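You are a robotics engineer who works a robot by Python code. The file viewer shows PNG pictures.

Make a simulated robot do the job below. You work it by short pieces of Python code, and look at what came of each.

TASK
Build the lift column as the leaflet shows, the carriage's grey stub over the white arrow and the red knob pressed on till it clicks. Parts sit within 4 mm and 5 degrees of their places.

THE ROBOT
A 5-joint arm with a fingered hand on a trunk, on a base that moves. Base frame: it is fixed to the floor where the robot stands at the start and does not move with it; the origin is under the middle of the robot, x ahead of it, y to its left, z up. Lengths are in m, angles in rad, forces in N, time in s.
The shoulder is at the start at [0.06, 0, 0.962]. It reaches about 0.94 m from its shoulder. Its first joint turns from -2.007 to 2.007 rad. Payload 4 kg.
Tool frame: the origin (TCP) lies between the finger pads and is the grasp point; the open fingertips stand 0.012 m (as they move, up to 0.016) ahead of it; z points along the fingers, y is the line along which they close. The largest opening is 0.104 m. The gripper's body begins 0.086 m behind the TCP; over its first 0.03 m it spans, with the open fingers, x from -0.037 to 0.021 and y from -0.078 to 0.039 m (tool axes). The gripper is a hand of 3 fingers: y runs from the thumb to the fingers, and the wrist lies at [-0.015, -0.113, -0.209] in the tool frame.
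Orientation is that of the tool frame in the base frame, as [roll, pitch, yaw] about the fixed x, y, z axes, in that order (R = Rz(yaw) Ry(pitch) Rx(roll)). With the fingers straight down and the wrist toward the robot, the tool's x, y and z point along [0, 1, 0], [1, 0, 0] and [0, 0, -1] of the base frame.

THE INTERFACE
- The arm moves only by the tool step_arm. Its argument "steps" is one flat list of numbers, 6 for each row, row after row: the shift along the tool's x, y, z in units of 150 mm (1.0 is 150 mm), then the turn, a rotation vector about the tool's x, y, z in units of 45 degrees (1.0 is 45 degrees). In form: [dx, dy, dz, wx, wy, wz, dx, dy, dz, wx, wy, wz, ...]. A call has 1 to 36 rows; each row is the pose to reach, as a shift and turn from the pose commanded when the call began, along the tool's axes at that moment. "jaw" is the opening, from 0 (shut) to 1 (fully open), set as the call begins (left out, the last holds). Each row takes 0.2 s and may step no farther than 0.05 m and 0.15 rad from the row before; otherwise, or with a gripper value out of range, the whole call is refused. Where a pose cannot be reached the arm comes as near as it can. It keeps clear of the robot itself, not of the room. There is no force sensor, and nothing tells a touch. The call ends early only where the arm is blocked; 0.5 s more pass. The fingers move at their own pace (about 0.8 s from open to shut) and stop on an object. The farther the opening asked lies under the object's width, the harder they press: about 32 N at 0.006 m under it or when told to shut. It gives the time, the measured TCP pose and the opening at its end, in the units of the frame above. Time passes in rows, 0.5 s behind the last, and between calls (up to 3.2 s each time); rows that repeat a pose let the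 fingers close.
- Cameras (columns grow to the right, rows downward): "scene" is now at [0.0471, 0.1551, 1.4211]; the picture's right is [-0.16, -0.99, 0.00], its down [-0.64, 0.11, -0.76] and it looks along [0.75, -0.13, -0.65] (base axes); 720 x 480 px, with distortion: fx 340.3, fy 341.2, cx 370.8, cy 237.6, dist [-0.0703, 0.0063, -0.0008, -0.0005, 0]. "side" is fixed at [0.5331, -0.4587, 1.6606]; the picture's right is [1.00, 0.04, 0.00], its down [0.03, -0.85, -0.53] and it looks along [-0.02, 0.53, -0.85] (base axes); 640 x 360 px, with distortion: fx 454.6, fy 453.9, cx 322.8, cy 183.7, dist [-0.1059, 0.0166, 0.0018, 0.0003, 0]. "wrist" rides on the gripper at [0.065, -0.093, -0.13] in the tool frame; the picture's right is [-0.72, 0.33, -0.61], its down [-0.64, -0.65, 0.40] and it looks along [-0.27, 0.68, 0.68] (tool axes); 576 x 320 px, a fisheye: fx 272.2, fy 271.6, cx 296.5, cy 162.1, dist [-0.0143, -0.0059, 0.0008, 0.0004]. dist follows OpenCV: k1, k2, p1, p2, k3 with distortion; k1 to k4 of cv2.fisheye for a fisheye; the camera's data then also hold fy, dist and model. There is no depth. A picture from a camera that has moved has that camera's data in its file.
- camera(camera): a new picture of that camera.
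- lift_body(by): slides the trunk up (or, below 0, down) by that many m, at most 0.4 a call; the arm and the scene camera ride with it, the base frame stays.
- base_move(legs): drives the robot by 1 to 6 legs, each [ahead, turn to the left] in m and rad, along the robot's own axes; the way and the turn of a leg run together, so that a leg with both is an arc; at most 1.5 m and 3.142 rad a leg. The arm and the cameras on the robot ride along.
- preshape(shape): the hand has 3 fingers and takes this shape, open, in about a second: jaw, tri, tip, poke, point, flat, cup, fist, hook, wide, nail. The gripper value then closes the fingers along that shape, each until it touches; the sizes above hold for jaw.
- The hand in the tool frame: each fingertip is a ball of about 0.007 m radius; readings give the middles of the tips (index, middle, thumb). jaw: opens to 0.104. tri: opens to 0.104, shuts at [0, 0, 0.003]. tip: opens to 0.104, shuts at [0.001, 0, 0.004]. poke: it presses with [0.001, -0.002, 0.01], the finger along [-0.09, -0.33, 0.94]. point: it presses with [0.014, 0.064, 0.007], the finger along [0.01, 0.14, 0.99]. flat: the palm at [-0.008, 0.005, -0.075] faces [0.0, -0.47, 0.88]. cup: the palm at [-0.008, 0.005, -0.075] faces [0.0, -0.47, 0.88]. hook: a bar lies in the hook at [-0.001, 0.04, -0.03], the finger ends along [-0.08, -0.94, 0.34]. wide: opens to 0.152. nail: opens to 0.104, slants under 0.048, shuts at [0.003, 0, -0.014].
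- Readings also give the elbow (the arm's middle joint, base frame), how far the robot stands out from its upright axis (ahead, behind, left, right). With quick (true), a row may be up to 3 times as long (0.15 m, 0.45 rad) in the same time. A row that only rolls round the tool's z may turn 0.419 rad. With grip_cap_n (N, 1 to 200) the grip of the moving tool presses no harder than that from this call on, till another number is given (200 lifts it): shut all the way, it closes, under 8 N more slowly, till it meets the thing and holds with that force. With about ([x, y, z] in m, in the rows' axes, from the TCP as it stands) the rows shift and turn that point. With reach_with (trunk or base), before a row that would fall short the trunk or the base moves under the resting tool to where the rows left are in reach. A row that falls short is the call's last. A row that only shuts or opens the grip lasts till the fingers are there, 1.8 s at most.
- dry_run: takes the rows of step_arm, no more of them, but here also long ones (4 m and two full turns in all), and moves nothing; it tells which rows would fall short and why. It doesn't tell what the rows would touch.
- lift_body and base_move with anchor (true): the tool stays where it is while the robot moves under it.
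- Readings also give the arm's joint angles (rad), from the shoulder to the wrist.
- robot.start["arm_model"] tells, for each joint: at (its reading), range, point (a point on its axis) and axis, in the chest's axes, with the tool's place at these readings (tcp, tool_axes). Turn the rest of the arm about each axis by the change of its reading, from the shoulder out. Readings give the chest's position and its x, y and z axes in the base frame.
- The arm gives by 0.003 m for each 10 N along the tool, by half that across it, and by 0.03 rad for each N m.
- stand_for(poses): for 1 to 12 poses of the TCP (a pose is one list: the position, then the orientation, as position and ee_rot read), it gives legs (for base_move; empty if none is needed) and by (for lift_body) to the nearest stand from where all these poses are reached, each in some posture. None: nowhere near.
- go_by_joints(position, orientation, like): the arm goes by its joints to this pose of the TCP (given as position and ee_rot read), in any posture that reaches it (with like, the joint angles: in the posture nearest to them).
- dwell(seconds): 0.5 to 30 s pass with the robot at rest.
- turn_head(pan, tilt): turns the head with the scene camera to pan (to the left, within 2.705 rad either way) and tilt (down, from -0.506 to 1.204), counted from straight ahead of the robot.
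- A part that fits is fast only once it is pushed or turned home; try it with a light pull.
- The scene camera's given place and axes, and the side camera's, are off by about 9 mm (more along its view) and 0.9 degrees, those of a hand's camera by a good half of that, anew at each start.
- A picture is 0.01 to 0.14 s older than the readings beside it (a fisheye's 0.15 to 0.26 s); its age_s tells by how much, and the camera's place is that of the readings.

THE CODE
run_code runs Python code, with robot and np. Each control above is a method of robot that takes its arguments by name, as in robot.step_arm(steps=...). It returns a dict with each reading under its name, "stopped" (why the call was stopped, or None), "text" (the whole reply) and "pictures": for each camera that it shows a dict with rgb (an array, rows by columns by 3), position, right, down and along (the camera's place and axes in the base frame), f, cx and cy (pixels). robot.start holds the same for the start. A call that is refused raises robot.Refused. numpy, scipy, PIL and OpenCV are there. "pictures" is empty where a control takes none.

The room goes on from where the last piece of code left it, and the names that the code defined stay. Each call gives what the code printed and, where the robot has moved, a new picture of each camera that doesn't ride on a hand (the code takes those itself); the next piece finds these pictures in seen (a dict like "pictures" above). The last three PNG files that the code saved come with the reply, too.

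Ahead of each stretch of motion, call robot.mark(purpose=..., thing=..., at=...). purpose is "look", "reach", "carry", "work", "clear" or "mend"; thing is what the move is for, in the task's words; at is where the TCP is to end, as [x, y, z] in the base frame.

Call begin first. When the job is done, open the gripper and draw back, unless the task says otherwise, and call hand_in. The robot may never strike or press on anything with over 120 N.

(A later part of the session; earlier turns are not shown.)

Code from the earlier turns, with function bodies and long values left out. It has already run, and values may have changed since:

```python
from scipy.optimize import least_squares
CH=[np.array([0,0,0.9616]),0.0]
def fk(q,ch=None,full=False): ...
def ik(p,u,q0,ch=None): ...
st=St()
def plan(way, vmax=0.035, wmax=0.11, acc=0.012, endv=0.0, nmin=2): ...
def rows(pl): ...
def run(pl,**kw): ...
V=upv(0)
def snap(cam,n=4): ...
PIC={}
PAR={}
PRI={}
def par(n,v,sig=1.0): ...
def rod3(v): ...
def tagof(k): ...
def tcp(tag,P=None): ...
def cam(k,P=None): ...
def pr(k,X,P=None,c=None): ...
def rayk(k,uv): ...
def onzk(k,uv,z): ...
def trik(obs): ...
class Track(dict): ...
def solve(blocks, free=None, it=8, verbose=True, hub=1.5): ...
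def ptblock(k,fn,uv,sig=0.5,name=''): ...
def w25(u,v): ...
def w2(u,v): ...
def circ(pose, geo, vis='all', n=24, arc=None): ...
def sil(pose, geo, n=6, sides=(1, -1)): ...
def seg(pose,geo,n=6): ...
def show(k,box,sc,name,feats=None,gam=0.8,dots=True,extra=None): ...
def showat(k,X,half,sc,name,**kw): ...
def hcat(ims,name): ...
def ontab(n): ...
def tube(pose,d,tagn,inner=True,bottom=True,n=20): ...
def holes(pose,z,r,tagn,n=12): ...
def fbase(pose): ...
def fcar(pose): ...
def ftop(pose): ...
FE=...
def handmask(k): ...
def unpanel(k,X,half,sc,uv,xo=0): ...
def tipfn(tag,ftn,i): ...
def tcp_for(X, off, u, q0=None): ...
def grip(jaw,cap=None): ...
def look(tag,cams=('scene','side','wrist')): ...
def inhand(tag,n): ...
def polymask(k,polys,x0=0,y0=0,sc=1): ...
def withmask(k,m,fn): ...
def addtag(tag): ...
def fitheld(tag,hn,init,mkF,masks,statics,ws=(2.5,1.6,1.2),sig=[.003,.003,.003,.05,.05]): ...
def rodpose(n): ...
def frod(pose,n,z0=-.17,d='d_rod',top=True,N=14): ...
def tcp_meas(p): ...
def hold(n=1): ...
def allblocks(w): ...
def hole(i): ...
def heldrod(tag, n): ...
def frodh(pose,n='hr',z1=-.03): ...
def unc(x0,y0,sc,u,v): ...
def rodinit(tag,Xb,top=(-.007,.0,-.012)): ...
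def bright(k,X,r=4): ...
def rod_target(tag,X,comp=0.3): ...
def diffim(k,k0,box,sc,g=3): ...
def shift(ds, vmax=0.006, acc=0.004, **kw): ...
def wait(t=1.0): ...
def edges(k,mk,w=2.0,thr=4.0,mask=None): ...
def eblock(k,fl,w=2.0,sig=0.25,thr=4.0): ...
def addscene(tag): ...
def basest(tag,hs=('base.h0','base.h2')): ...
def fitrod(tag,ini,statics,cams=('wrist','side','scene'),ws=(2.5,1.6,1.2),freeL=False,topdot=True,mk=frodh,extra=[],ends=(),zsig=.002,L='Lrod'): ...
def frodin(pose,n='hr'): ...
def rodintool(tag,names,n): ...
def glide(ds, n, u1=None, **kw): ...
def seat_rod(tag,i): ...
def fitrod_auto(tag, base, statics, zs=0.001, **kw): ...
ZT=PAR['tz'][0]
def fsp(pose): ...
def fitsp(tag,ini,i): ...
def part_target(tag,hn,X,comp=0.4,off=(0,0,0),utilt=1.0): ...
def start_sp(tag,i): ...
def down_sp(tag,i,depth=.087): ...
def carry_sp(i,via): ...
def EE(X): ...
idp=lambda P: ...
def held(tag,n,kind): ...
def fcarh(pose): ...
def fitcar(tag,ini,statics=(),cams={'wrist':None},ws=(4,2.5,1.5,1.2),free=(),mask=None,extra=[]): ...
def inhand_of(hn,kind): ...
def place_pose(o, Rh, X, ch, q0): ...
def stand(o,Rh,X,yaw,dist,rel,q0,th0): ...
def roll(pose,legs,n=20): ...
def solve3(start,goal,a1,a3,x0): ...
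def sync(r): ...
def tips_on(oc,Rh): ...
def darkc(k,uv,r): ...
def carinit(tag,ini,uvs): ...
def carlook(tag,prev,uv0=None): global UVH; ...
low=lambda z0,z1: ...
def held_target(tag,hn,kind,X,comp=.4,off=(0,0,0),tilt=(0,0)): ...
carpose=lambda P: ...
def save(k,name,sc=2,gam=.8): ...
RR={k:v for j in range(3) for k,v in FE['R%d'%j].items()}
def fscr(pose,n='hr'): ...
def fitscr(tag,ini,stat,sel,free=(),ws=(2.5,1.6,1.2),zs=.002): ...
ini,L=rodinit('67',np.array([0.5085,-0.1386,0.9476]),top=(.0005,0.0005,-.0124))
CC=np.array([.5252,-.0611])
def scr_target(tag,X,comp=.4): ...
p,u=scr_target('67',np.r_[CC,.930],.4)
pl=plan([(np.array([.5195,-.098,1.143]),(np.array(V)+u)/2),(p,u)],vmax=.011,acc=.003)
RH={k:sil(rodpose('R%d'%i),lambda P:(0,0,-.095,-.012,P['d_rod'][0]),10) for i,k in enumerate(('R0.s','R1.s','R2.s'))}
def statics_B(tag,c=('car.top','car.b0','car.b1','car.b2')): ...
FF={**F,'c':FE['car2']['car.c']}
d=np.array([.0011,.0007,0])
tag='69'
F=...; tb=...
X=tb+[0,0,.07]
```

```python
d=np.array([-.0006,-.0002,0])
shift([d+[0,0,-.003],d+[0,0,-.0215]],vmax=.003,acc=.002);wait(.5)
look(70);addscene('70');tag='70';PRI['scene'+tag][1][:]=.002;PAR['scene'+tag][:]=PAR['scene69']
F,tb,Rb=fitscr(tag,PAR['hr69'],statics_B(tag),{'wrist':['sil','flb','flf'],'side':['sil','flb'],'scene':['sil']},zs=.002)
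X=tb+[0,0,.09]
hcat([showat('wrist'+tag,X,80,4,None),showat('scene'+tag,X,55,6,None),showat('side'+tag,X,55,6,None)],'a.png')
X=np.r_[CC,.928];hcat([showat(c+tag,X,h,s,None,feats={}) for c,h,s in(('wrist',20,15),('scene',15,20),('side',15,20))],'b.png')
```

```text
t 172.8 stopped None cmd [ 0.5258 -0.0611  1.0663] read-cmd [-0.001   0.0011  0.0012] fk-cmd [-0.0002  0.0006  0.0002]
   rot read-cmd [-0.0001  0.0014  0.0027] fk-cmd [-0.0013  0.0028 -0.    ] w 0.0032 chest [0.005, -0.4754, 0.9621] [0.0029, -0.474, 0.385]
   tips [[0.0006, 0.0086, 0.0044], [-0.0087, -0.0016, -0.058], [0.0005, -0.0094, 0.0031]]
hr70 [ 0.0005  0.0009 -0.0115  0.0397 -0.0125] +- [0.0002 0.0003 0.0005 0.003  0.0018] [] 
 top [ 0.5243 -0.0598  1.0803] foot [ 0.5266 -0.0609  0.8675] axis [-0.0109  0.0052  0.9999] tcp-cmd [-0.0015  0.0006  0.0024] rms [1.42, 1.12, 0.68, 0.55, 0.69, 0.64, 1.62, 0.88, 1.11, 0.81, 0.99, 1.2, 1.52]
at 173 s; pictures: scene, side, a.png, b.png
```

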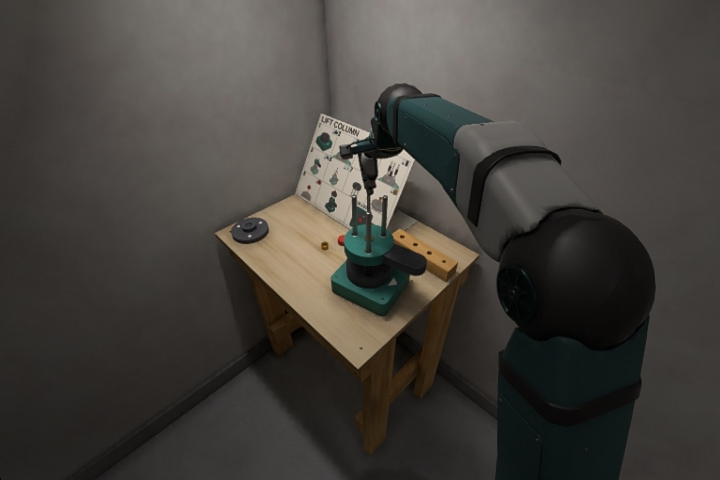

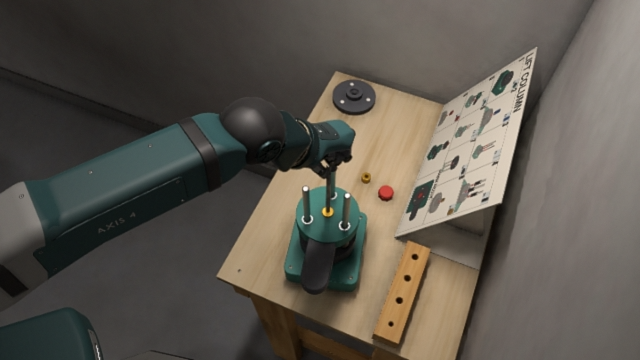

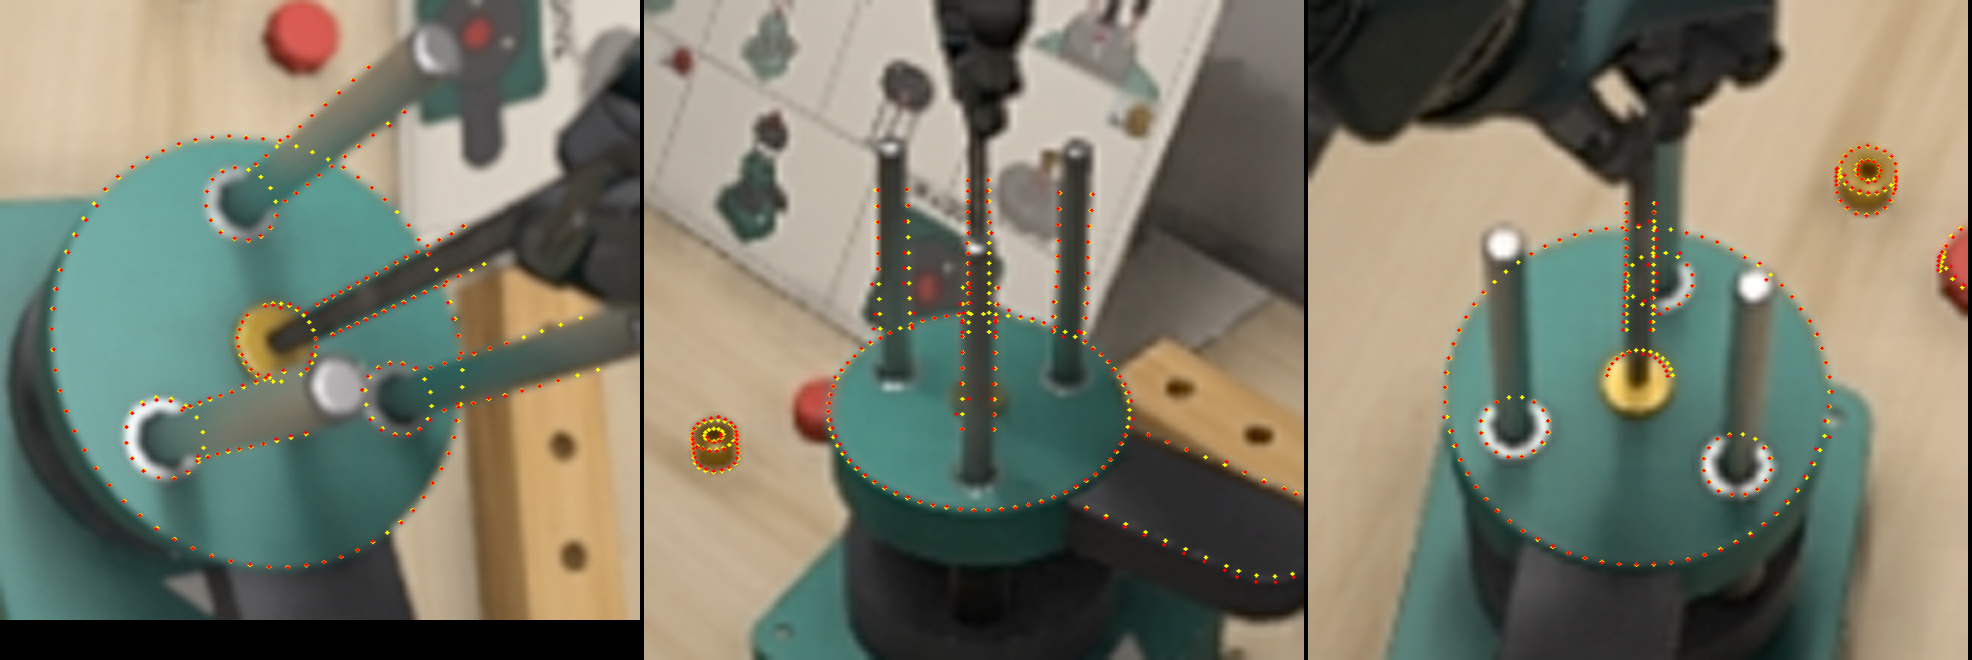

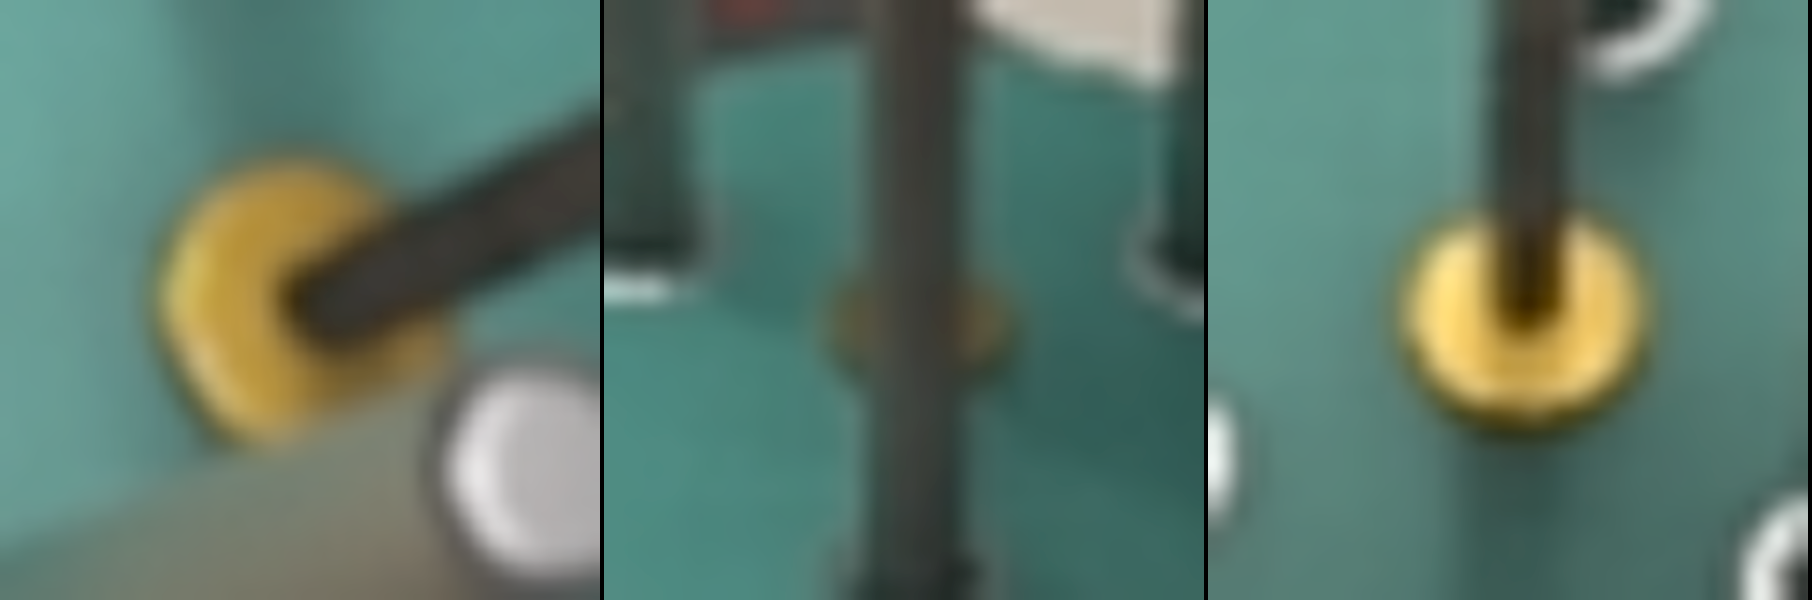

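```python
robot.mark(purpose='work',thing='lead screw',at=[float(x) for x in st.p+[.0004,-.0005,-.006]])
glide([[.0004,-.0005,-.006]],4);wait(.5)
look(71);addscene('71');tag='71';PRI['scene'+tag][1][:]=.002;PAR['scene'+tag][:]=PAR['scene70']
F,tb,Rb=fitscr(tag,PAR['hr70'],statics_B(tag),{'wrist':['sil','flb','flf'],'side':['sil','flb'],'scene':['sil']},zs=.003)
X=np.r_[CC,.928];hcat([showat(c+tag,X,h,s,None,feats={}) for c,h,s in(('wrist',20,15),('scene',15,20),('side',15,20))],'b.png')
u=np.round(pr('side71',X)[0]).astype(int);u2=np.round(pr('scene71',X)[0]).astype(int)
hcat([diffim('side71','side70',(u[0]-15,u[1]-15,u[0]+15,u[1]+15),20),diffim('scene71','scene70',(u2[0]-15,u2[1]-15,u2[0]+15,u2[1]+15),20)],'a.png')
```

```text
t 174.2 stopped None cmd [ 0.5262 -0.0616  1.0603] read-cmd [-0.0021  0.0013  0.004 ] fk-cmd [-0.0006  0.001   0.0033]
   rot read-cmd [ 0.0021 -0.0045  0.0037] fk-cmd [ 0.0013 -0.0015  0.0018] w 0.0033 chest [0.0047, -0.4758, 0.9623] [0.0029, -0.474, 0.385]
   tips [[0.0006, 0.0086, 0.0044], [-0.0087, -0.0016, -0.058], [0.0005, -0.0094, 0.0031]]
hr71 [ 0.0007  0.0008 -0.0132  0.0424 -0.0112] +- [0.0002 0.0004 0.0005 0.0031 0.0019] [] 
 top [ 0.5237 -0.0606  1.079 ] foot [ 0.5262 -0.0613  0.8662] axis [-0.0118  0.003   0.9999] tcp-cmd [-0.0023  0.0004  0.0055] rms [1.15, 0.97, 0.69, 0.58, 0.7, 0.69, 1.63, 0.99, 1.05, 0.68, 1.04, 0.91, 1.13]
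at 175 s; pictures: scene, side, b.png, a.png
```

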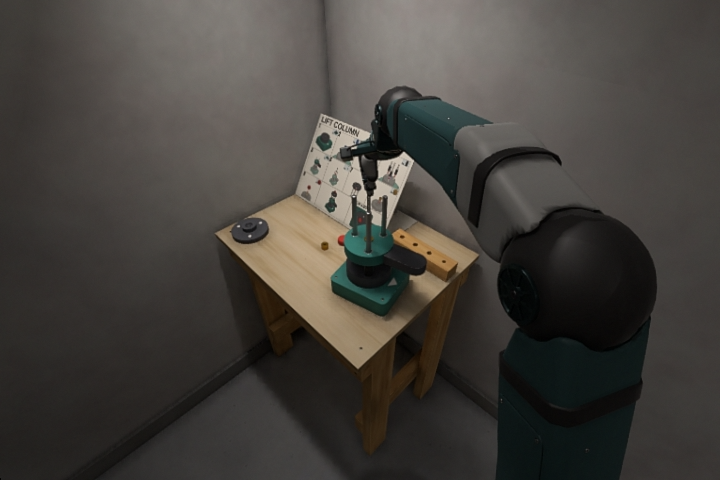

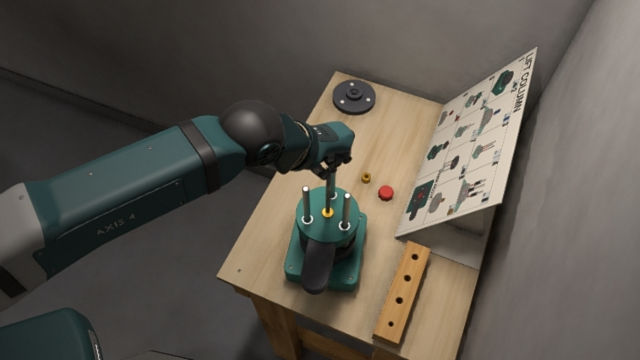

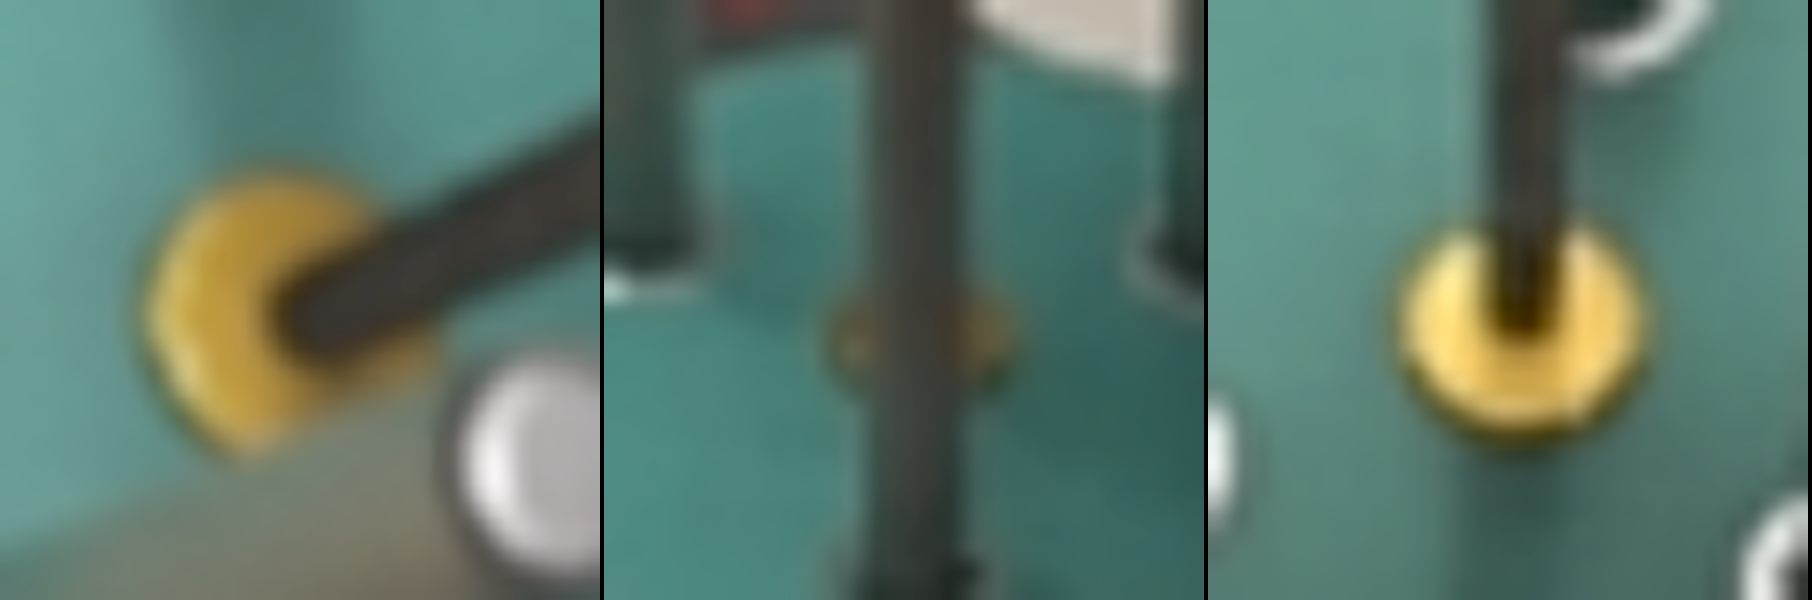

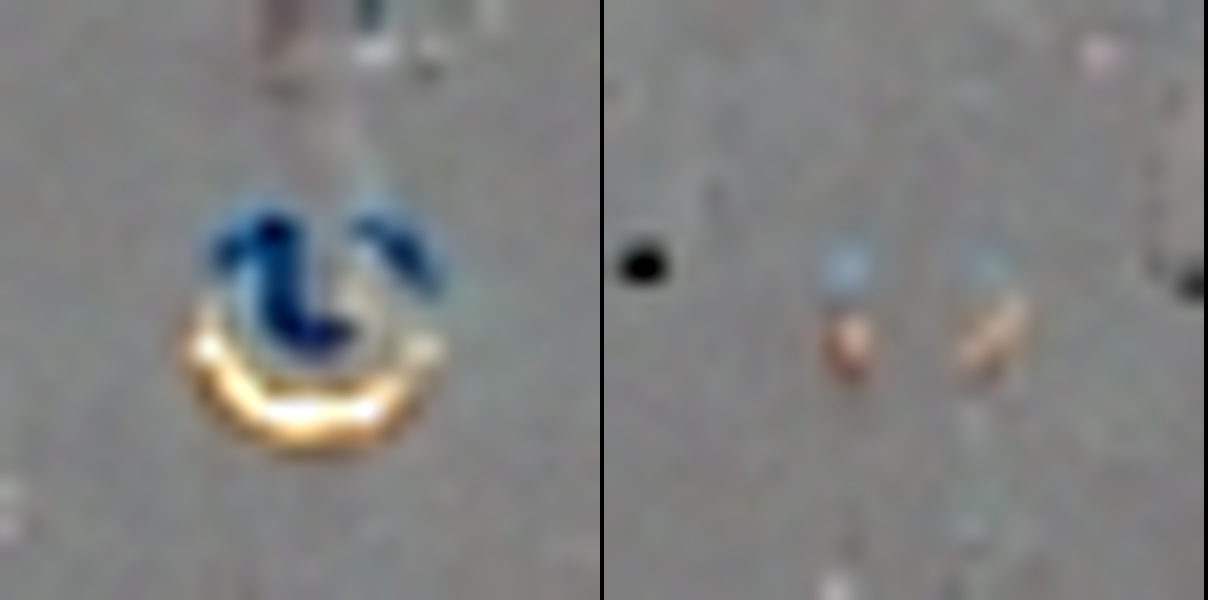

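```python
robot.mark(purpose='clear',thing='lead screw',at=[0.515,-0.070,1.15])
glide([[.0006,-.0003,.002]],3,jaw=.35)
pl=plan([(st.p+[0,0,.035],st.R.T@[0,0,1.]),(np.array([.495,-.09,1.15]),V)],vmax=.02,acc=.006);print(len(pl))
run(pl);wait(.5)
look(72);addscene('72');tag='72';PRI['scene'+tag][1][:]=.002;PAR['scene'+tag][:]=PAR['scene71']
par('scr2',[.5250,-.0611,1.079,0,0],[.003,.003,.003,.03,.03])
def scr2pose(P):
    v=P['scr2'];return v[:3],rod3([v[3],v[4],0])
Fs=fscr(scr2pose,'s2');Fs['s2.sil']=sil(scr2pose,lambda P:(0,0,-.13,-.003,P['d_scr'][0]),20);Fs['s2.cap']=circ(scr2pose,lambda P:(0,0,-.0003,P['d_scr'][0]-.0002),'back',8);Fs.pop('s2.low');Fs.pop('s2.end');FE['scr2']=Fs
X=np.r_[CC,1.0]
hcat([showat('wrist'+tag,X,80,4,None,feats=Fs),showat('scene'+tag,X,55,6,None,feats=Fs),showat('side'+tag,X,55,6,None,feats=Fs)],'a.png')
```

```text
t 176.4 stopped None cmd [ 0.5268 -0.0619  1.0623] read-cmd [-0.0011  0.0003  0.    ] fk-cmd [-0.0011  0.0006  0.0004]
   rot read-cmd [-0.0017  0.0002  0.0007] fk-cmd [-0.0006  0.0008  0.0018] w 0.0369 chest [0.0051, -0.4754, 0.9621] [0.0029, -0.474, 0.385]
   tips [[0.0001, 0.0265, 0.0036], [-0.0095, -0.0034, -0.0473], [0.0, -0.0271, 0.0031]]
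9
t 178.7 stopped None cmd [ 0.495 -0.09   1.15 ] read-cmd [-0.0022  0.0004  0.0005] fk-cmd [-0.0002 -0.0004  0.0008]
   rot read-cmd [-0.001   0.0013 -0.0021] fk-cmd [ 0.0002  0.0017 -0.0021] w 0.0369 chest [0.0049, -0.4756, 0.9621] [0.0029, -0.474, 0.385]
   tips [[0.0001, 0.0265, 0.0036], [-0.0095, -0.0034, -0.0473], [0.0, -0.0271, 0.0031]]
at 179 s; pictures: scene, side, a.png
```

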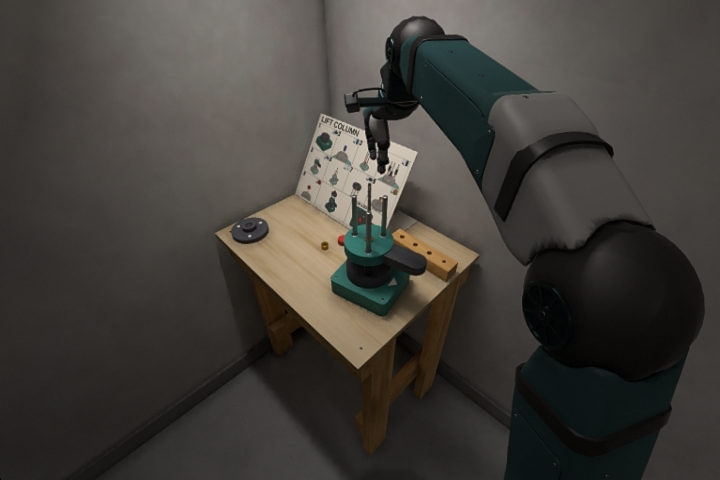

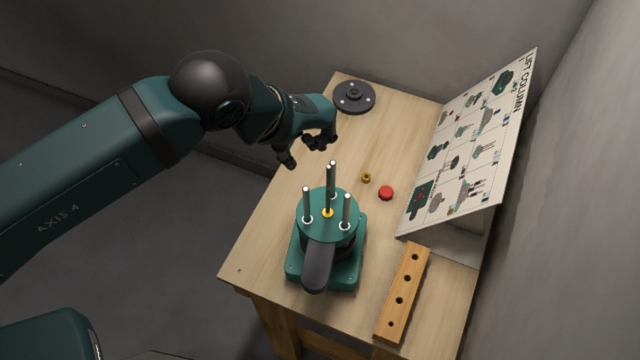

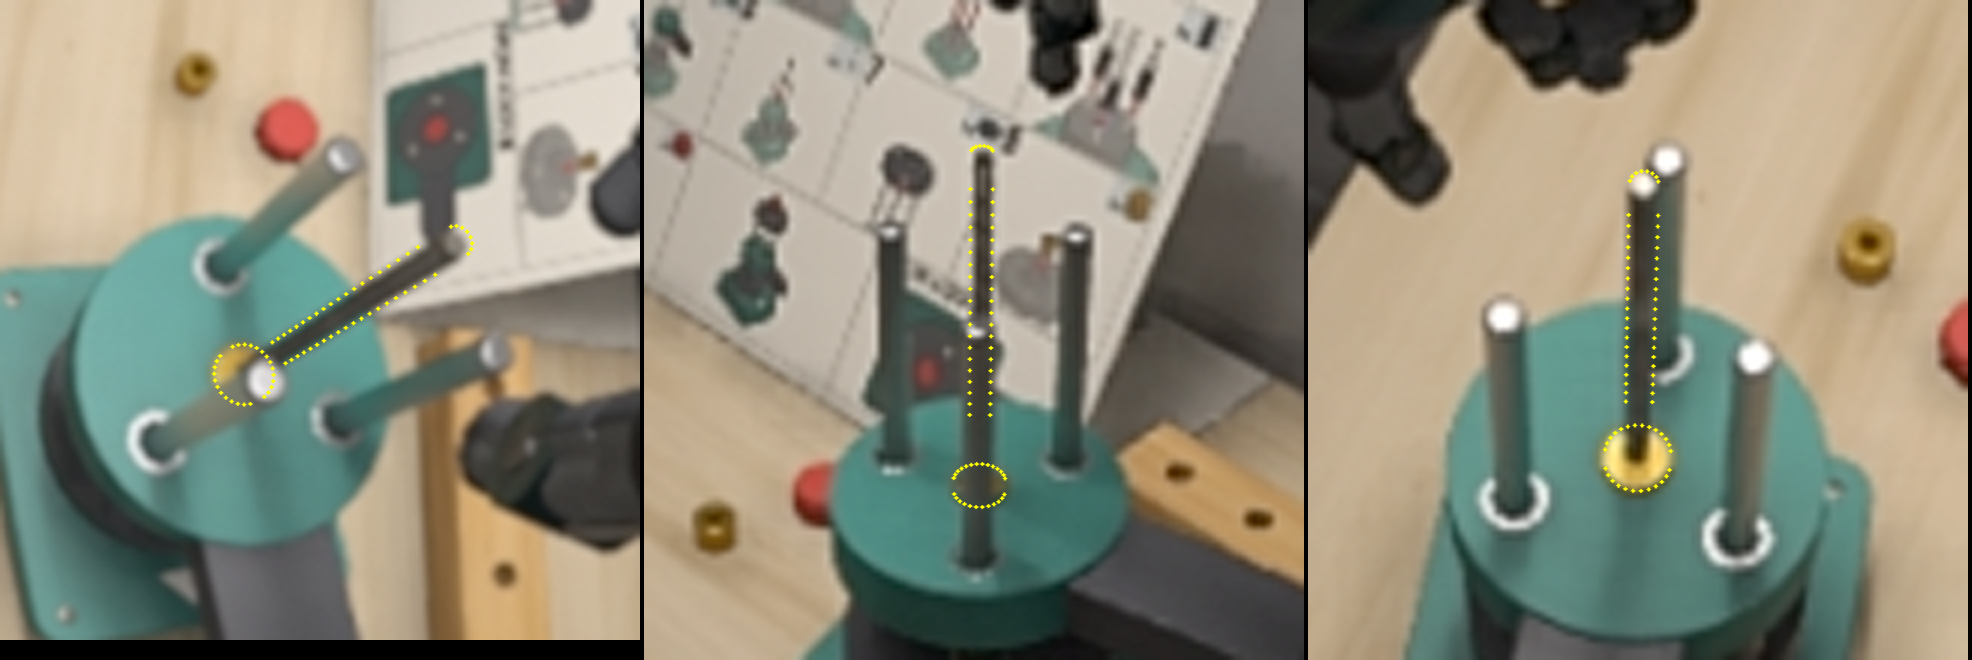

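```python
tag='72'
for w in(2,1.5,1.2):
    Bq=[b for k,fl in statics_B(tag) for b in eblock(k,fl,w)]
    Bq+=eblock('wrist'+tag,{k:Fs[k] for k in('s2.sil',)},w,thr=3)+eblock('side'+tag,{k:Fs[k] for k in('s2.sil','s2.flb','s2.flf')},w,thr=3)+eblock('scene'+tag,{'a':sil(scr2pose,lambda P:(0,0,-.07,-.003,P['d_scr'][0]),10)},w,thr=3)
    Bq.append(ptblock('side'+tag,lambda P:scr2pose(P)[0],bright('side'+tag,scr2pose(PAR)[0],3),.3,'top'))
    Bq+=eblock('wrist'+tag,{'c':circ(scr2pose,lambda P:(0,0,0,P['d_scr'][0]-.0004),'front',8)},w,thr=3)
    SD=solve(Bq,free=['scr2','tcp'+tag,'scene'+tag,'side'+tag],it=4,verbose=False)
print(PAR['scr2'],SD['scr2'],[round(float(np.sqrt(np.mean(f(PAR)**2))),2) for n,f in Bq])
for i in range(3):
    X=PAR['R%d'%i][:3];print(i,X,trik([(c+tag,bright(c+tag,X,r)) for c,r in(('side',4),('wrist',6))]))
X=PAR['scr2'][:3];hcat([showat(c+tag,X,12,24,None) for c in('wrist','scene','side')],'a.png')
# fingertip depth against opening, jaw shape
seen_=set()
for p,R,r in st.log:
    tp=np.array(r['fingertips'])
    if tp[1][2]>-.01 and round(r['width'],3) not in seen_: seen_.add(round(r['width'],3));print(r['width'],tp.tolist())
print(st.r['text'])
```

```text
[ 0.5249 -0.0619  1.0809  0.0024  0.0032] [0.0002 0.0001 0.0004 0.0015 0.0019] [1.15, 0.96, 0.7, 0.54, 0.73, 0.69, 1.59, 1.0, 1.04, 0.7, 0.55, 1.08, 0.87, 1.47, 0.91]
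0 [ 0.5307 -0.0219  1.033 ] (array([ 0.5302, -0.0216,  1.0302]), [array([-0. ,  0.1]), array([ 0. , -0.1])])
1 [ 0.5566 -0.0864  1.0332] (array([ 0.5567, -0.0849,  1.0299]), [array([-0.1,  0.2]), array([ 0.1, -0.3])])
2 [ 0.4882 -0.0768  1.0335] (array([ 0.4878, -0.076 ,  1.0321]), [array([-0.1,  0.1]), array([ 0.1, -0.1])])
0.0473 [[0.0062, 0.0301, 0.0042], [-0.0104, 0.0297, 0.0026], [0.0001, -0.0313, 0.0016]]
0.0164 [[0.0058, 0.0125, 0.0041], [-0.012, 0.0131, 0.0027], [0.0002, -0.0174, 0.0029]]
0.0387 [[0.0065, 0.0266, 0.0041], [-0.0116, 0.0255, 0.0033], [-0.0001, -0.027, 0.0031]]
0.0012 [[0.0054, -0.0018, 0.0022], [-0.0118, 0.0115, 0.0051], [-0.0004, -0.0073, 0.0018]]
0.0352 [[0.0065, 0.0245, 0.0043], [-0.0113, 0.0253, 0.0044], [-0.0013, -0.0276, 0.0031]]
0.0019 [[0.0074, 0.0037, 0.0029], [-0.0123, 0.008, 0.004], [-0.0001, -0.0084, 0.0021]]
0.0364 [[0.0052, 0.0249, 0.0035], [-0.0112, 0.0251, 0.0038], [-0.0004, -0.0258, 0.0031]]
0.0082 [[0.0054, 0.0046, 0.0037], [-0.011, 0.0064, 0.004], [0.0002, -0.018, 0.0025]]
0.0 [[0.0042, -0.0048, 0.0012], [-0.0131, 0.0062, 0.0062], [0.0, -0.0101, 0.0017]]
0.0428 [[0.0061, 0.0289, 0.0041], [-0.0114, 0.0284, 0.0043], [0.0002, -0.0304, 0.0035]]
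0.0139 [[0.0062, 0.0137, 0.004], [-0.0122, 0.0138, 0.0041], [-0.0002, -0.014, 0.0026]]
0.0131 [[0.0055, 0.0118, 0.0041], [-0.0108, 0.0141, 0.0027], [0.0001, -0.0152, 0.0025]]
0.0436 [[0.0071, 0.0279, 0.0042], [-0.0112, 0.0288, 0.0046], [0.0, -0.0295, 0.0034]]
0.0406 [[0.0059, 0.028, 0.0042], [-0.0108, 0.0271, 0.004], [0.0, -0.0278, 0.0029]]
0.1302 [[0.0054, 0.0719, -0.0045], [-0.0106, 0.0716, -0.0042], [-0.0003, -0.0734, -0.0062]]
0.0995 [[0.0062, 0.0618, 0.0011], [-0.0107, 0.0595, 0.0034], [-0.0004, -0.06, 0.0016]]
0.0994 [[0.0058, 0.0575, 0.003], [-0.0114, 0.0562, 0.0053], [-0.0014, -0.0613, 0.0013]]
0.0968 [[0.0051, 0.0572, 0.0034], [-0.0113, 0.0553, 0.0051], [-0.0006, -0.0613, 0.0007]]
0.0964 [[0.0057, 0.0572, 0.0031], [-0.0107, 0.056, 0.0053], [-0.0006, -0.0613, 0.0007]]
0.1346 [[0.0061, 0.0724, -0.0069], [-0.0114, 0.0731, -0.0051], [-0.0006, -0.0754, -0.0071]]
clock: 179.2
position: [0.4929, -0.0895, 1.1505]
ee_rot: [-3.141, 0.0, 2.24]
width: 0.0369
shape: tip
fingertips: [[0.0001, 0.0265, 0.0036], [-0.0095, -0.0034, -0.0473], [0.0, -0.0271, 0.0031]]
joint angles: [-0.284, 0.197, 0.0, 1.272, 0.0, 1.028, 0.002]
elbow: [0.1384, -0.3894, 1.2853]
trunk travel left (down, up): [-0.475, 0.515]
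robot x, y, heading: [0.0029, -0.474, 0.385]
stands out: [0.647, 0.286, 0.326, 0.326]
chest position: [0.005, -0.4755, 0.9621]
chest axes: [[0.9268, 0.3755, 0.0], [-0.3755, 0.9268, -0.0001], [0.0, 0.0001, 1.0]]
head pan, tilt: [0.0, 0.698]
at 179 s; pictures: a.png
```

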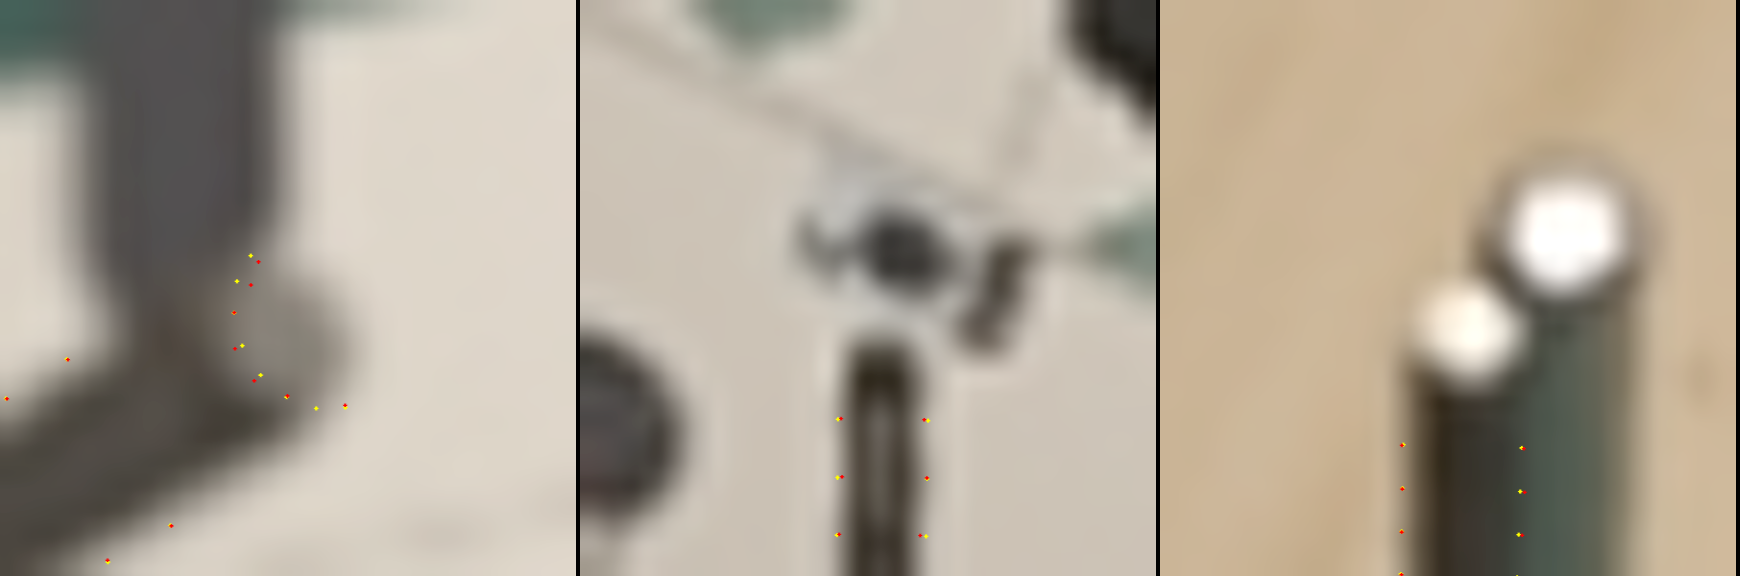

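```python
EA=-0.354
def toB(e): return np.array([np.cos(EA)*e[0]-np.sin(EA)*e[1],np.sin(EA)*e[0]+np.cos(EA)*e[1]])
OB={'legR':((.3535,-.136),.035),'legL':((.58,.435),.035),'tab':((-.54,-.83),.0),'bag1':((-.68,-.48),.02),'bag2':((-.74,-.25),.02)}
def clear(path):
    out={}
    for n,(c,r) in OB.items():
        d=np.array(c)-path[:,:2];a=np.abs(d[:,0]*np.cos(path[:,2])+d[:,1]*np.sin(path[:,2]))-.286;b=np.abs(-d[:,0]*np.sin(path[:,2])+d[:,1]*np.cos(path[:,2]))-.326
        out[n]=round(float((np.hypot(np.maximum(a,0),np.maximum(b,0))+np.minimum(np.maximum(a,b),0)-r).min()),3)
    e2=-np.sin(EA)*path[:,0]+np.cos(EA)*path[:,1];h=path[:,2]-EA
    out['wall']=round(float((.63-e2-.286*np.abs(np.sin(h))-.326*np.abs(np.cos(h))).min()),3)
    return out
PT_=np.r_[PAR['top'][:2],ZT];YP=PAR['top'][2];YT=np.radians(-98.1)
oT=np.array([-.0025,-.0005,.0278])   # plate origin (underside) in the tool
def pickq(X,ch,o=oT,u=V):
    q=np.array([-(np.arctan2(X[1]-ch[0][1],X[0]-ch[0][0])-ch[1]),.5,1.6,.4,0]);p=np.array(X,float)
    for _ in range(4):
        q,e=ik(p,u,q,ch);R=fk(q,ch)[1];p=X-R@o
    return q,p,R,e
def mkch(s): return [np.array([s[0],s[1],CH[0][2]]),s[2]]
def az(X,s): R=pickq(X,mkch(s))[2];return np.arctan2(R[1,1],R[0,1])
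XC=np.r_[CC,1.03]
for e1c,h1,e1p,h2,phi in[(-.09,90,-.14,50,6),(-.10,90,-.14,45,6),(-.12,90,-.14,30,6),(-.10,90,-.14,45,8),(-.13,90,-.13,15,6)]:
    f2=lambda e:az(XC,np.r_[toB((e1p,e[0])),np.radians(h2)+EA])-EA-np.radians(phi)
    S2=np.r_[toB((e1p,least_squares(f2,[0.]).x[0])),np.radians(h2)+EA]
    f1=lambda e:az(PT_,np.r_[toB((e1c,e[0])),np.radians(h1)+EA])-az(XC,S2)-(YP-YT)
    S1=np.r_[toB((e1c,least_squares(f1,[.27]).x[0])),np.radians(h1)+EA]
    g2=lambda v:(roll(S1,[(v[0],0),(v[1],S2[2]-S1[2])])[-1]-S2)[:2];v=least_squares(g2,[-.1,-.15]).x;L2=[(v[0],0),(v[1],S2[2]-S1[2])]
    s0=np.r_[CH[0][:2],CH[1]]
    g1=lambda v:(roll(s0,[(-.15,v[0]),(v[1],S1[2]-s0[2]-v[0])])[-1]-S1)[:2];v=least_squares(g1,[1.3,.9]).x;L1=[(-.15,v[0]),(v[1],S1[2]-s0[2]-v[0])]
    print(S1,S2,np.round(L1,3).tolist(),np.round(L2,3).tolist(),'\n  ',clear(roll(s0,L1)),clear(roll(S1,L2)))
    print('   q pick',pickq(PT_,mkch(S1))[0],'q place',pickq(XC+[0,0,.06],mkch(S2))[0])
    for n in('brass','knob'):
        q,p,R,e=pickq(np.r_[PAR[n],ZT],mkch(S2),o=np.array([-.003,0,.014]));js=fk(q,mkch(S2),True)[2]
        seg_=np.linspace(js[2],js[3],50);d=np.hypot(np.maximum(np.linalg.norm(seg_[:,:2]-CC,axis=1)-.058,0),np.maximum(np.abs(seg_[:,2]-1.04)-.02,0))
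        print('   ',n,q,round(e,5),'forearm axis to plate',d.min().round(3))
```

```text
[0.0069 0.2783 1.2168] [-0.1308  0.0498  0.5187] [[-0.15, 1.387], [0.89, -0.555]] [[-0.125, 0.0], [-0.149, -0.698]] 
   {'legR': 0.076, 'legL': 0.133, 'tab': 0.119, 'bag1': 0.192, 'bag2': 0.281, 'wall': 0.081} {'legR': 0.052, 'legL': 0.135, 'tab': 0.558, 'bag1': 0.434, 'bag2': 0.372, 'wall': 0.087}
   q pick [1.1651 0.4729 1.9824 0.0404 0.    ] q place [0.7679 0.3638 1.1402 0.9918 0.    ]
    brass [0.4775 0.8144 1.4073 0.2741 0.    ] 0.0 forearm axis to plate 0.115
    knob [0.5345 0.9437 1.161  0.3911 0.    ] 0.0 forearm axis to plate 0.078
[-0.004   0.2778  1.2168] [-0.1295  0.0535  0.4314] [[-0.15, 1.416], [0.89, -0.584]] [[-0.157, 0.0], [-0.107, -0.785]] 
   {'legR': 0.085, 'legL': 0.144, 'tab': 0.121, 'bag1': 0.193, 'bag2': 0.274, 'wall': 0.085} {'legR': 0.046, 'legL': 0.147, 'tab': 0.549, 'bag1': 0.417, 'bag2': 0.337, 'wall': 0.093}
   q pick [1.1651 0.4961 1.9419 0.0578 0.    ] q place [0.6807 0.3498 1.1602 0.9858 0.    ]
    brass [0.3886 0.8045 1.4261 0.2652 0.    ] 0.0 forearm axis to plate 0.114
    knob [0.446  0.9315 1.1844 0.3799 0.    ] 0.0 forearm axis to plate 0.077
[-0.0257  0.2766  1.2168] [-0.1248  0.0661  0.1696] [[-0.15, 1.475], [0.891, -0.643]] [[-0.197, 0.0], [-0.042, -1.047]] 
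   {'legR': 0.102, 'legL': 0.166, 'tab': 0.124, 'bag1': 0.195, 'bag2': 0.259, 'wall': 0.093} {'legR': 0.043, 'legL': 0.17, 'tab': 0.557, 'bag1': 0.353, 'bag2': 0.285, 'wall': 0.103}
   q pick [1.1651 0.5434 1.8585 0.094  0.    ] q place [0.4189 0.3162 1.2078 0.9718 0.    ]
    brass [0.1228 0.7805 1.4713 0.244  0.    ] 0.0 forearm axis to plate 0.114
    knob [0.1811 0.9024 1.24   0.3534 0.    ] 0.0 forearm axis to plate 0.077
[-0.0115  0.2573  1.2168] [-0.137   0.0332  0.4314] [[-0.15, 1.433], [0.87, -0.601]] [[-0.157, 0.0], [-0.107, -0.785]] 
   {'legR': 0.088, 'legL': 0.153, 'tab': 0.122, 'bag1': 0.194, 'bag2': 0.27, 'wall': 0.107} {'legR': 0.043, 'legL': 0.157, 'tab': 0.528, 'bag1': 0.402, 'bag2': 0.318, 'wall': 0.115}
   q pick [1.1302 0.5164 1.9062 0.0732 0.    ] q place [0.6458 0.3609 1.1443 0.9906 0.    ]
    brass [0.3599 0.8289 1.3798 0.2871 0.    ] 0.0 forearm axis to plate 0.111
    knob [0.4183 0.9573 1.1349 0.4036 0.    ] 0.0 forearm axis to plate 0.074
[-0.0366  0.2761  1.2168] [-0.1098  0.0778 -0.0922] [[-0.15, 1.504], [0.892, -0.672]] [[-0.211, 0.0], [0.0, -1.309]] 
   {'legR': 0.11, 'legL': 0.177, 'tab': 0.127, 'bag1': 0.195, 'bag2': 0.253, 'wall': 0.098} {'legR': 0.042, 'legL': 0.181, 'tab': 0.571, 'bag1': 0.344, 'bag2': 0.264, 'wall': 0.108}
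   q pick [1.1651 0.5674 1.8155 0.1128 0.    ] q place [0.1571 0.2618 1.2826 0.9514 0.    ]
    brass [-0.1461  0.7419  1.544   0.2099  0.    ] 0.0 forearm axis to plate 0.113
    knob [-0.0861  0.8564  1.3275  0.3119  0.    ] 0.0 forearm axis to plate 0.075
at 179 s; pictures: none, as the robot has not moved
```

```python
def stands(e1c=-.12,h1=90,e1p=-.14,h2=30,phi=6):
    f2=lambda e:az(XC,np.r_[toB((e1p,e[0])),np.radians(h2)+EA])-EA-np.radians(phi)
    S2=np.r_[toB((e1p,least_squares(f2,[0.]).x[0])),np.radians(h2)+EA]
    f1=lambda e:az(PT_,np.r_[toB((e1c,e[0])),np.radians(h1)+EA])-az(XC,S2)-(YP-YT)
    return np.r_[toB((e1c,least_squares(f1,[.27]).x[0])),np.radians(h1)+EA],S2
S1,S2=stands(phi=7)
s0=np.r_[CH[0][:2],CH[1]]
g1=lambda v:(roll(s0,[(-.15,v[0]),(v[1],S1[2]-s0[2]-v[0])])[-1]-S1)[:2];v=least_squares(g1,[1.3,.9]).x;L1=[(-.15,v[0]),(v[1],S1[2]-s0[2]-v[0])]
print(S1,L1,clear(roll(s0,L1)))
robot.mark(purpose='reach',thing='top plate',at=[float(PT_[0]),float(PT_[1]),0.7874])
r=robot.base_move(legs=[[float(L1[0][0]),float(L1[0][1])]]);sync(r);print(r['text'][:300])
```

```text
[-0.0296  0.2661  1.2168] [(-0.15, np.float64(1.4843310729304406)), (np.float64(0.8808183440488004), np.float64(-0.6523491202913677))] {'legR': 0.103, 'legL': 0.17, 'tab': 0.125, 'bag1': 0.195, 'bag2': 0.257, 'wall': 0.105}
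t 183.2 stopped None cmd [-0.3897 -0.0722  1.1504] read-cmd [-0.0001 -0.0017  0.0003] fk-cmd [ 0.0005 -0.0003  0.0015]
   rot read-cmd [-0.0027 -0.0005 -0.0003] fk-cmd [-0.001  -0.0007 -0.0005] w 0.0369 chest [-0.0579, -0.6, 0.9625] [-0.0591, -0.6005, 1.848]
   tips [[0.0001, 0.0265, 0.0036], [-0.0095, -0.0034, -0.0473], [0.0, -0.0271, 0.0031]]
clock: 183.2
position: [-0.3898, -0.0739, 1.1507]
ee_rot: [-3.139, -0.001, -2.578]
width: 0.0369
shape: tip
fingertips: [[0.0001, 0.0265, 0.0036], [-0.0095, -0.0034, -0.0473], [0.0, -0.0271, 0.0031]]
joint angles: [-0.284, 0.197, 0.0, 1.272, 0.0, 1.028, 0.0]
elbow: [-0.1268, -0.4587, 1.2886]
trunk t
at 183 s; pictures: scene, side
```

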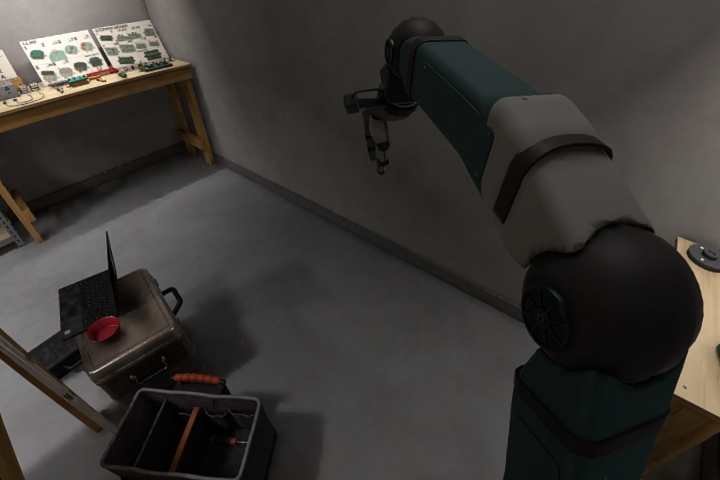

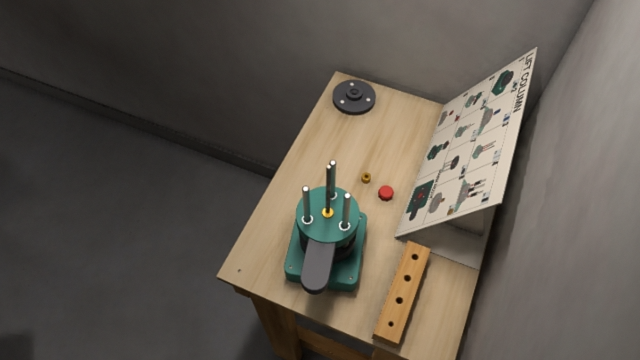

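```python
look(73);addscene('73')
for nm,uv,z in[('bag bottom near',(277,433),0),('bag bottom',(263,478),0),('case',(196,348),0),('skirt',(520,321),0),('skirt',(400,260),0),('skirt',(300,208),0),('skirt',(222,167),0)]:
    X=onzk('scene73',np.array(uv,float),z);print(nm,X,EE(X))
for uv in[(0,82),(140,137),(272,187)]:
    X=onzk('side73',np.array(uv,float),0);print('side skirt',X,EE(X))
s0=np.r_[CH[0][:2],CH[1]]
g1=lambda v:(roll(s0,[(v[0],0),(v[1],S1[2]-s0[2])])[-1]-S1)[:2];v=least_squares(g1,[0,.9]).x;L1=[(v[0],0),(v[1],S1[2]-s0[2])]
print(L1,clear(roll(s0,L1)))
g1=lambda v:(roll(s0,[(v[0],v[1])])[-1]-S1)[:2];v=least_squares(g1,[.9,-.6]).x;L1b=[tuple(v)];print(L1b,roll(s0,L1b)[-1],S1,clear(roll(s0,L1b)))
qp=pickq(PT_,mkch(S1))[0];print(qp)
sh=CH[0][:2]+.06*np.array([np.cos(CH[1]),np.sin(CH[1])]);r0=np.linalg.norm(st.p[:2]-sh)
a0=np.arctan2(*(st.p[:2]-sh)[::-1]);a1=CH[1]-qp[0]-.12
way=[(np.r_[sh+r0*np.array([np.cos(a),np.sin(a)]),1.15],V) for a in np.linspace(a0,a1,8)[1:]]
pl=plan(way,vmax=.048,wmax=.14,acc=.014);print(len(pl),pl[-1][0],pl[-1][1],EE(pl[-1][1]));print(robot.dry_run(steps=rows(pl))['text'])
for s in roll(s0,L1)[::4]: print(EE(fk(pl[-1][0],mkch(s))[0]))
print(EE(fk(pl[-1][0],mkch(S1))[0]))
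```

```text
bag bottom near [-0.7254 -0.2562 -0.    ] [-0.592 -0.492 -0.   ]
bag bottom [-0.699  -0.4161  0.    ] [-0.511 -0.633  0.   ]
case [-1.2863 -0.0353  0.    ] [-1.194 -0.479  0.   ]
skirt [ 0.2174  0.6037 -0.    ] [-0.005  0.642 -0.   ]
skirt [-0.4891  0.8617  0.    ] [-0.758  0.639  0.   ]
skirt [-1.3167  1.1732  0.    ] [-1.642  0.644  0.   ]
skirt [-2.2584  1.5313  0.    ] [-2.649  0.653  0.   ]
side skirt [-1.2794  1.151   0.    ] [-1.599  0.636  0.   ]
side skirt [-0.3803  0.7978  0.    ] [-0.633  0.617  0.   ]
side skirt [ 0.2737  0.5482 -0.    ] [ 0.067  0.609 -0.   ]
[(np.float64(0.012846423458464113), 0), (np.float64(0.8687490570592035), np.float64(-0.6334260321551355))] {'legR': 0.104, 'legL': 0.17, 'tab': 0.181, 'bag1': 0.215, 'bag2': 0.256, 'wall': 0.105}
[(np.float64(0.880743874887875), np.float64(-0.6241917980573028))] [-0.0296  0.2661  1.226 ] [-0.0296  0.2661  1.2168] {'legR': 0.102, 'legL': 0.171, 'tab': 0.18, 'bag1': 0.216, 'bag2': 0.258, 'wall': 0.102}
[1.1477 0.5546 1.84   0.1012 0.    ]
22 [1.2944 0.1967 1.2782 1.0208 0.    ] [ 0.3983 -0.2309  1.15  ] [ 0.454 -0.079  1.15 ]
every row is in reach
fingertips at the last pose, as now bent (base frame): [[0.421, -0.219, 1.147], [0.4, -0.242, 1.199], [0.376, -0.247, 1.148]]
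[ 0.453 -0.078  1.15 ]
[ 0.452 -0.076  1.15 ]
[ 0.45  -0.074  1.15 ]
[ 0.449 -0.072  1.15 ]
[ 0.447 -0.07   1.15 ]
[ 0.437 -0.042  1.15 ]
[0.408 0.063 1.15 ]
[0.392 0.171 1.15 ]
[0.39 0.28 1.15]
[0.402 0.388 1.15 ]
[0.42  0.468 1.15 ]
at 183 s; pictures: scene, side
```

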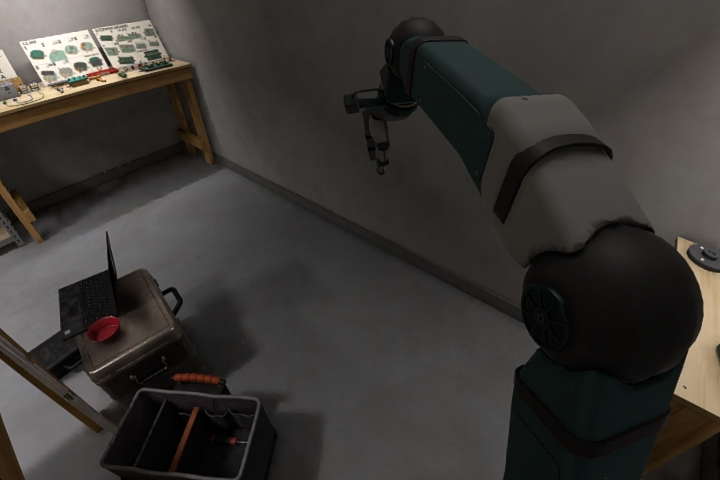

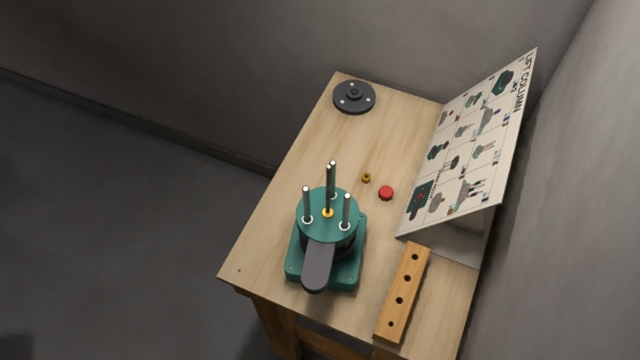

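```python
st.r=robot.preshape(shape='jaw')
run(pl,jaw=.68)
r=robot.base_move(legs=[[float(L1b[0][0]),float(L1b[0][1])]]);sync(r);print(r['text'][:120])
s1=np.r_[CH[0][:2],CH[1]];print(s1,S1,clear(s1[None]),EE(st.p))
```

```text
t 189.3 stopped None cmd [ 0.3983 -0.2309  1.15  ] read-cmd [ 0.0003 -0.0007  0.0002] fk-cmd [ 0.0001 -0.0004  0.0007]
   rot read-cmd [-0.0031  0.0011  0.0004] fk-cmd [-0.0038  0.0038  0.0011] w 0.0702 chest [-0.0579, -0.5997, 0.9625] [-0.0592, -0.6001, 1.848]
   tips [[0.0062, 0.0414, 0.0034], [-0.011, 0.0429, 0.0042], [0.0002, -0.0435, 0.003]]
t 193.9 stopped None cmd [0.5592 0.2915 1.149 ] read-cmd [-0.0002 -0.0006  0.0014] fk-cmd [ 0.     -0.0004  0.0023]
   rot read-cmd [-0.0007  0.0047  0.0016] fk-cmd [-0.001   0.0033  0.0011] w 0.0702 chest [-0.0269, 0.2621, 0.9615] [-0.026, 0.2637, 1.22]
   tips [[0.0062, 0.0414, 0.0034], [-0.011, 0.0429, 0.0042], [0.0002, -0.0435, 0.003]]
clock: 193.9
position: [0.559, 0.2909, 1.1504]
ee_rot: [-3.137, 0.001, 1.498]
width: 0.0702
shape: jaw
fingertips: [[0.0
[-0.0269  0.2621  1.22  ] [-0.0296  0.2661  1.2168] {'legR': 0.133, 'legL': 0.168, 'tab': 0.916, 'bag1': 0.616, 'bag2': 0.451, 'wall': 0.106} [0.423 0.467 1.149]
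at 194 s; pictures: scene, side
```

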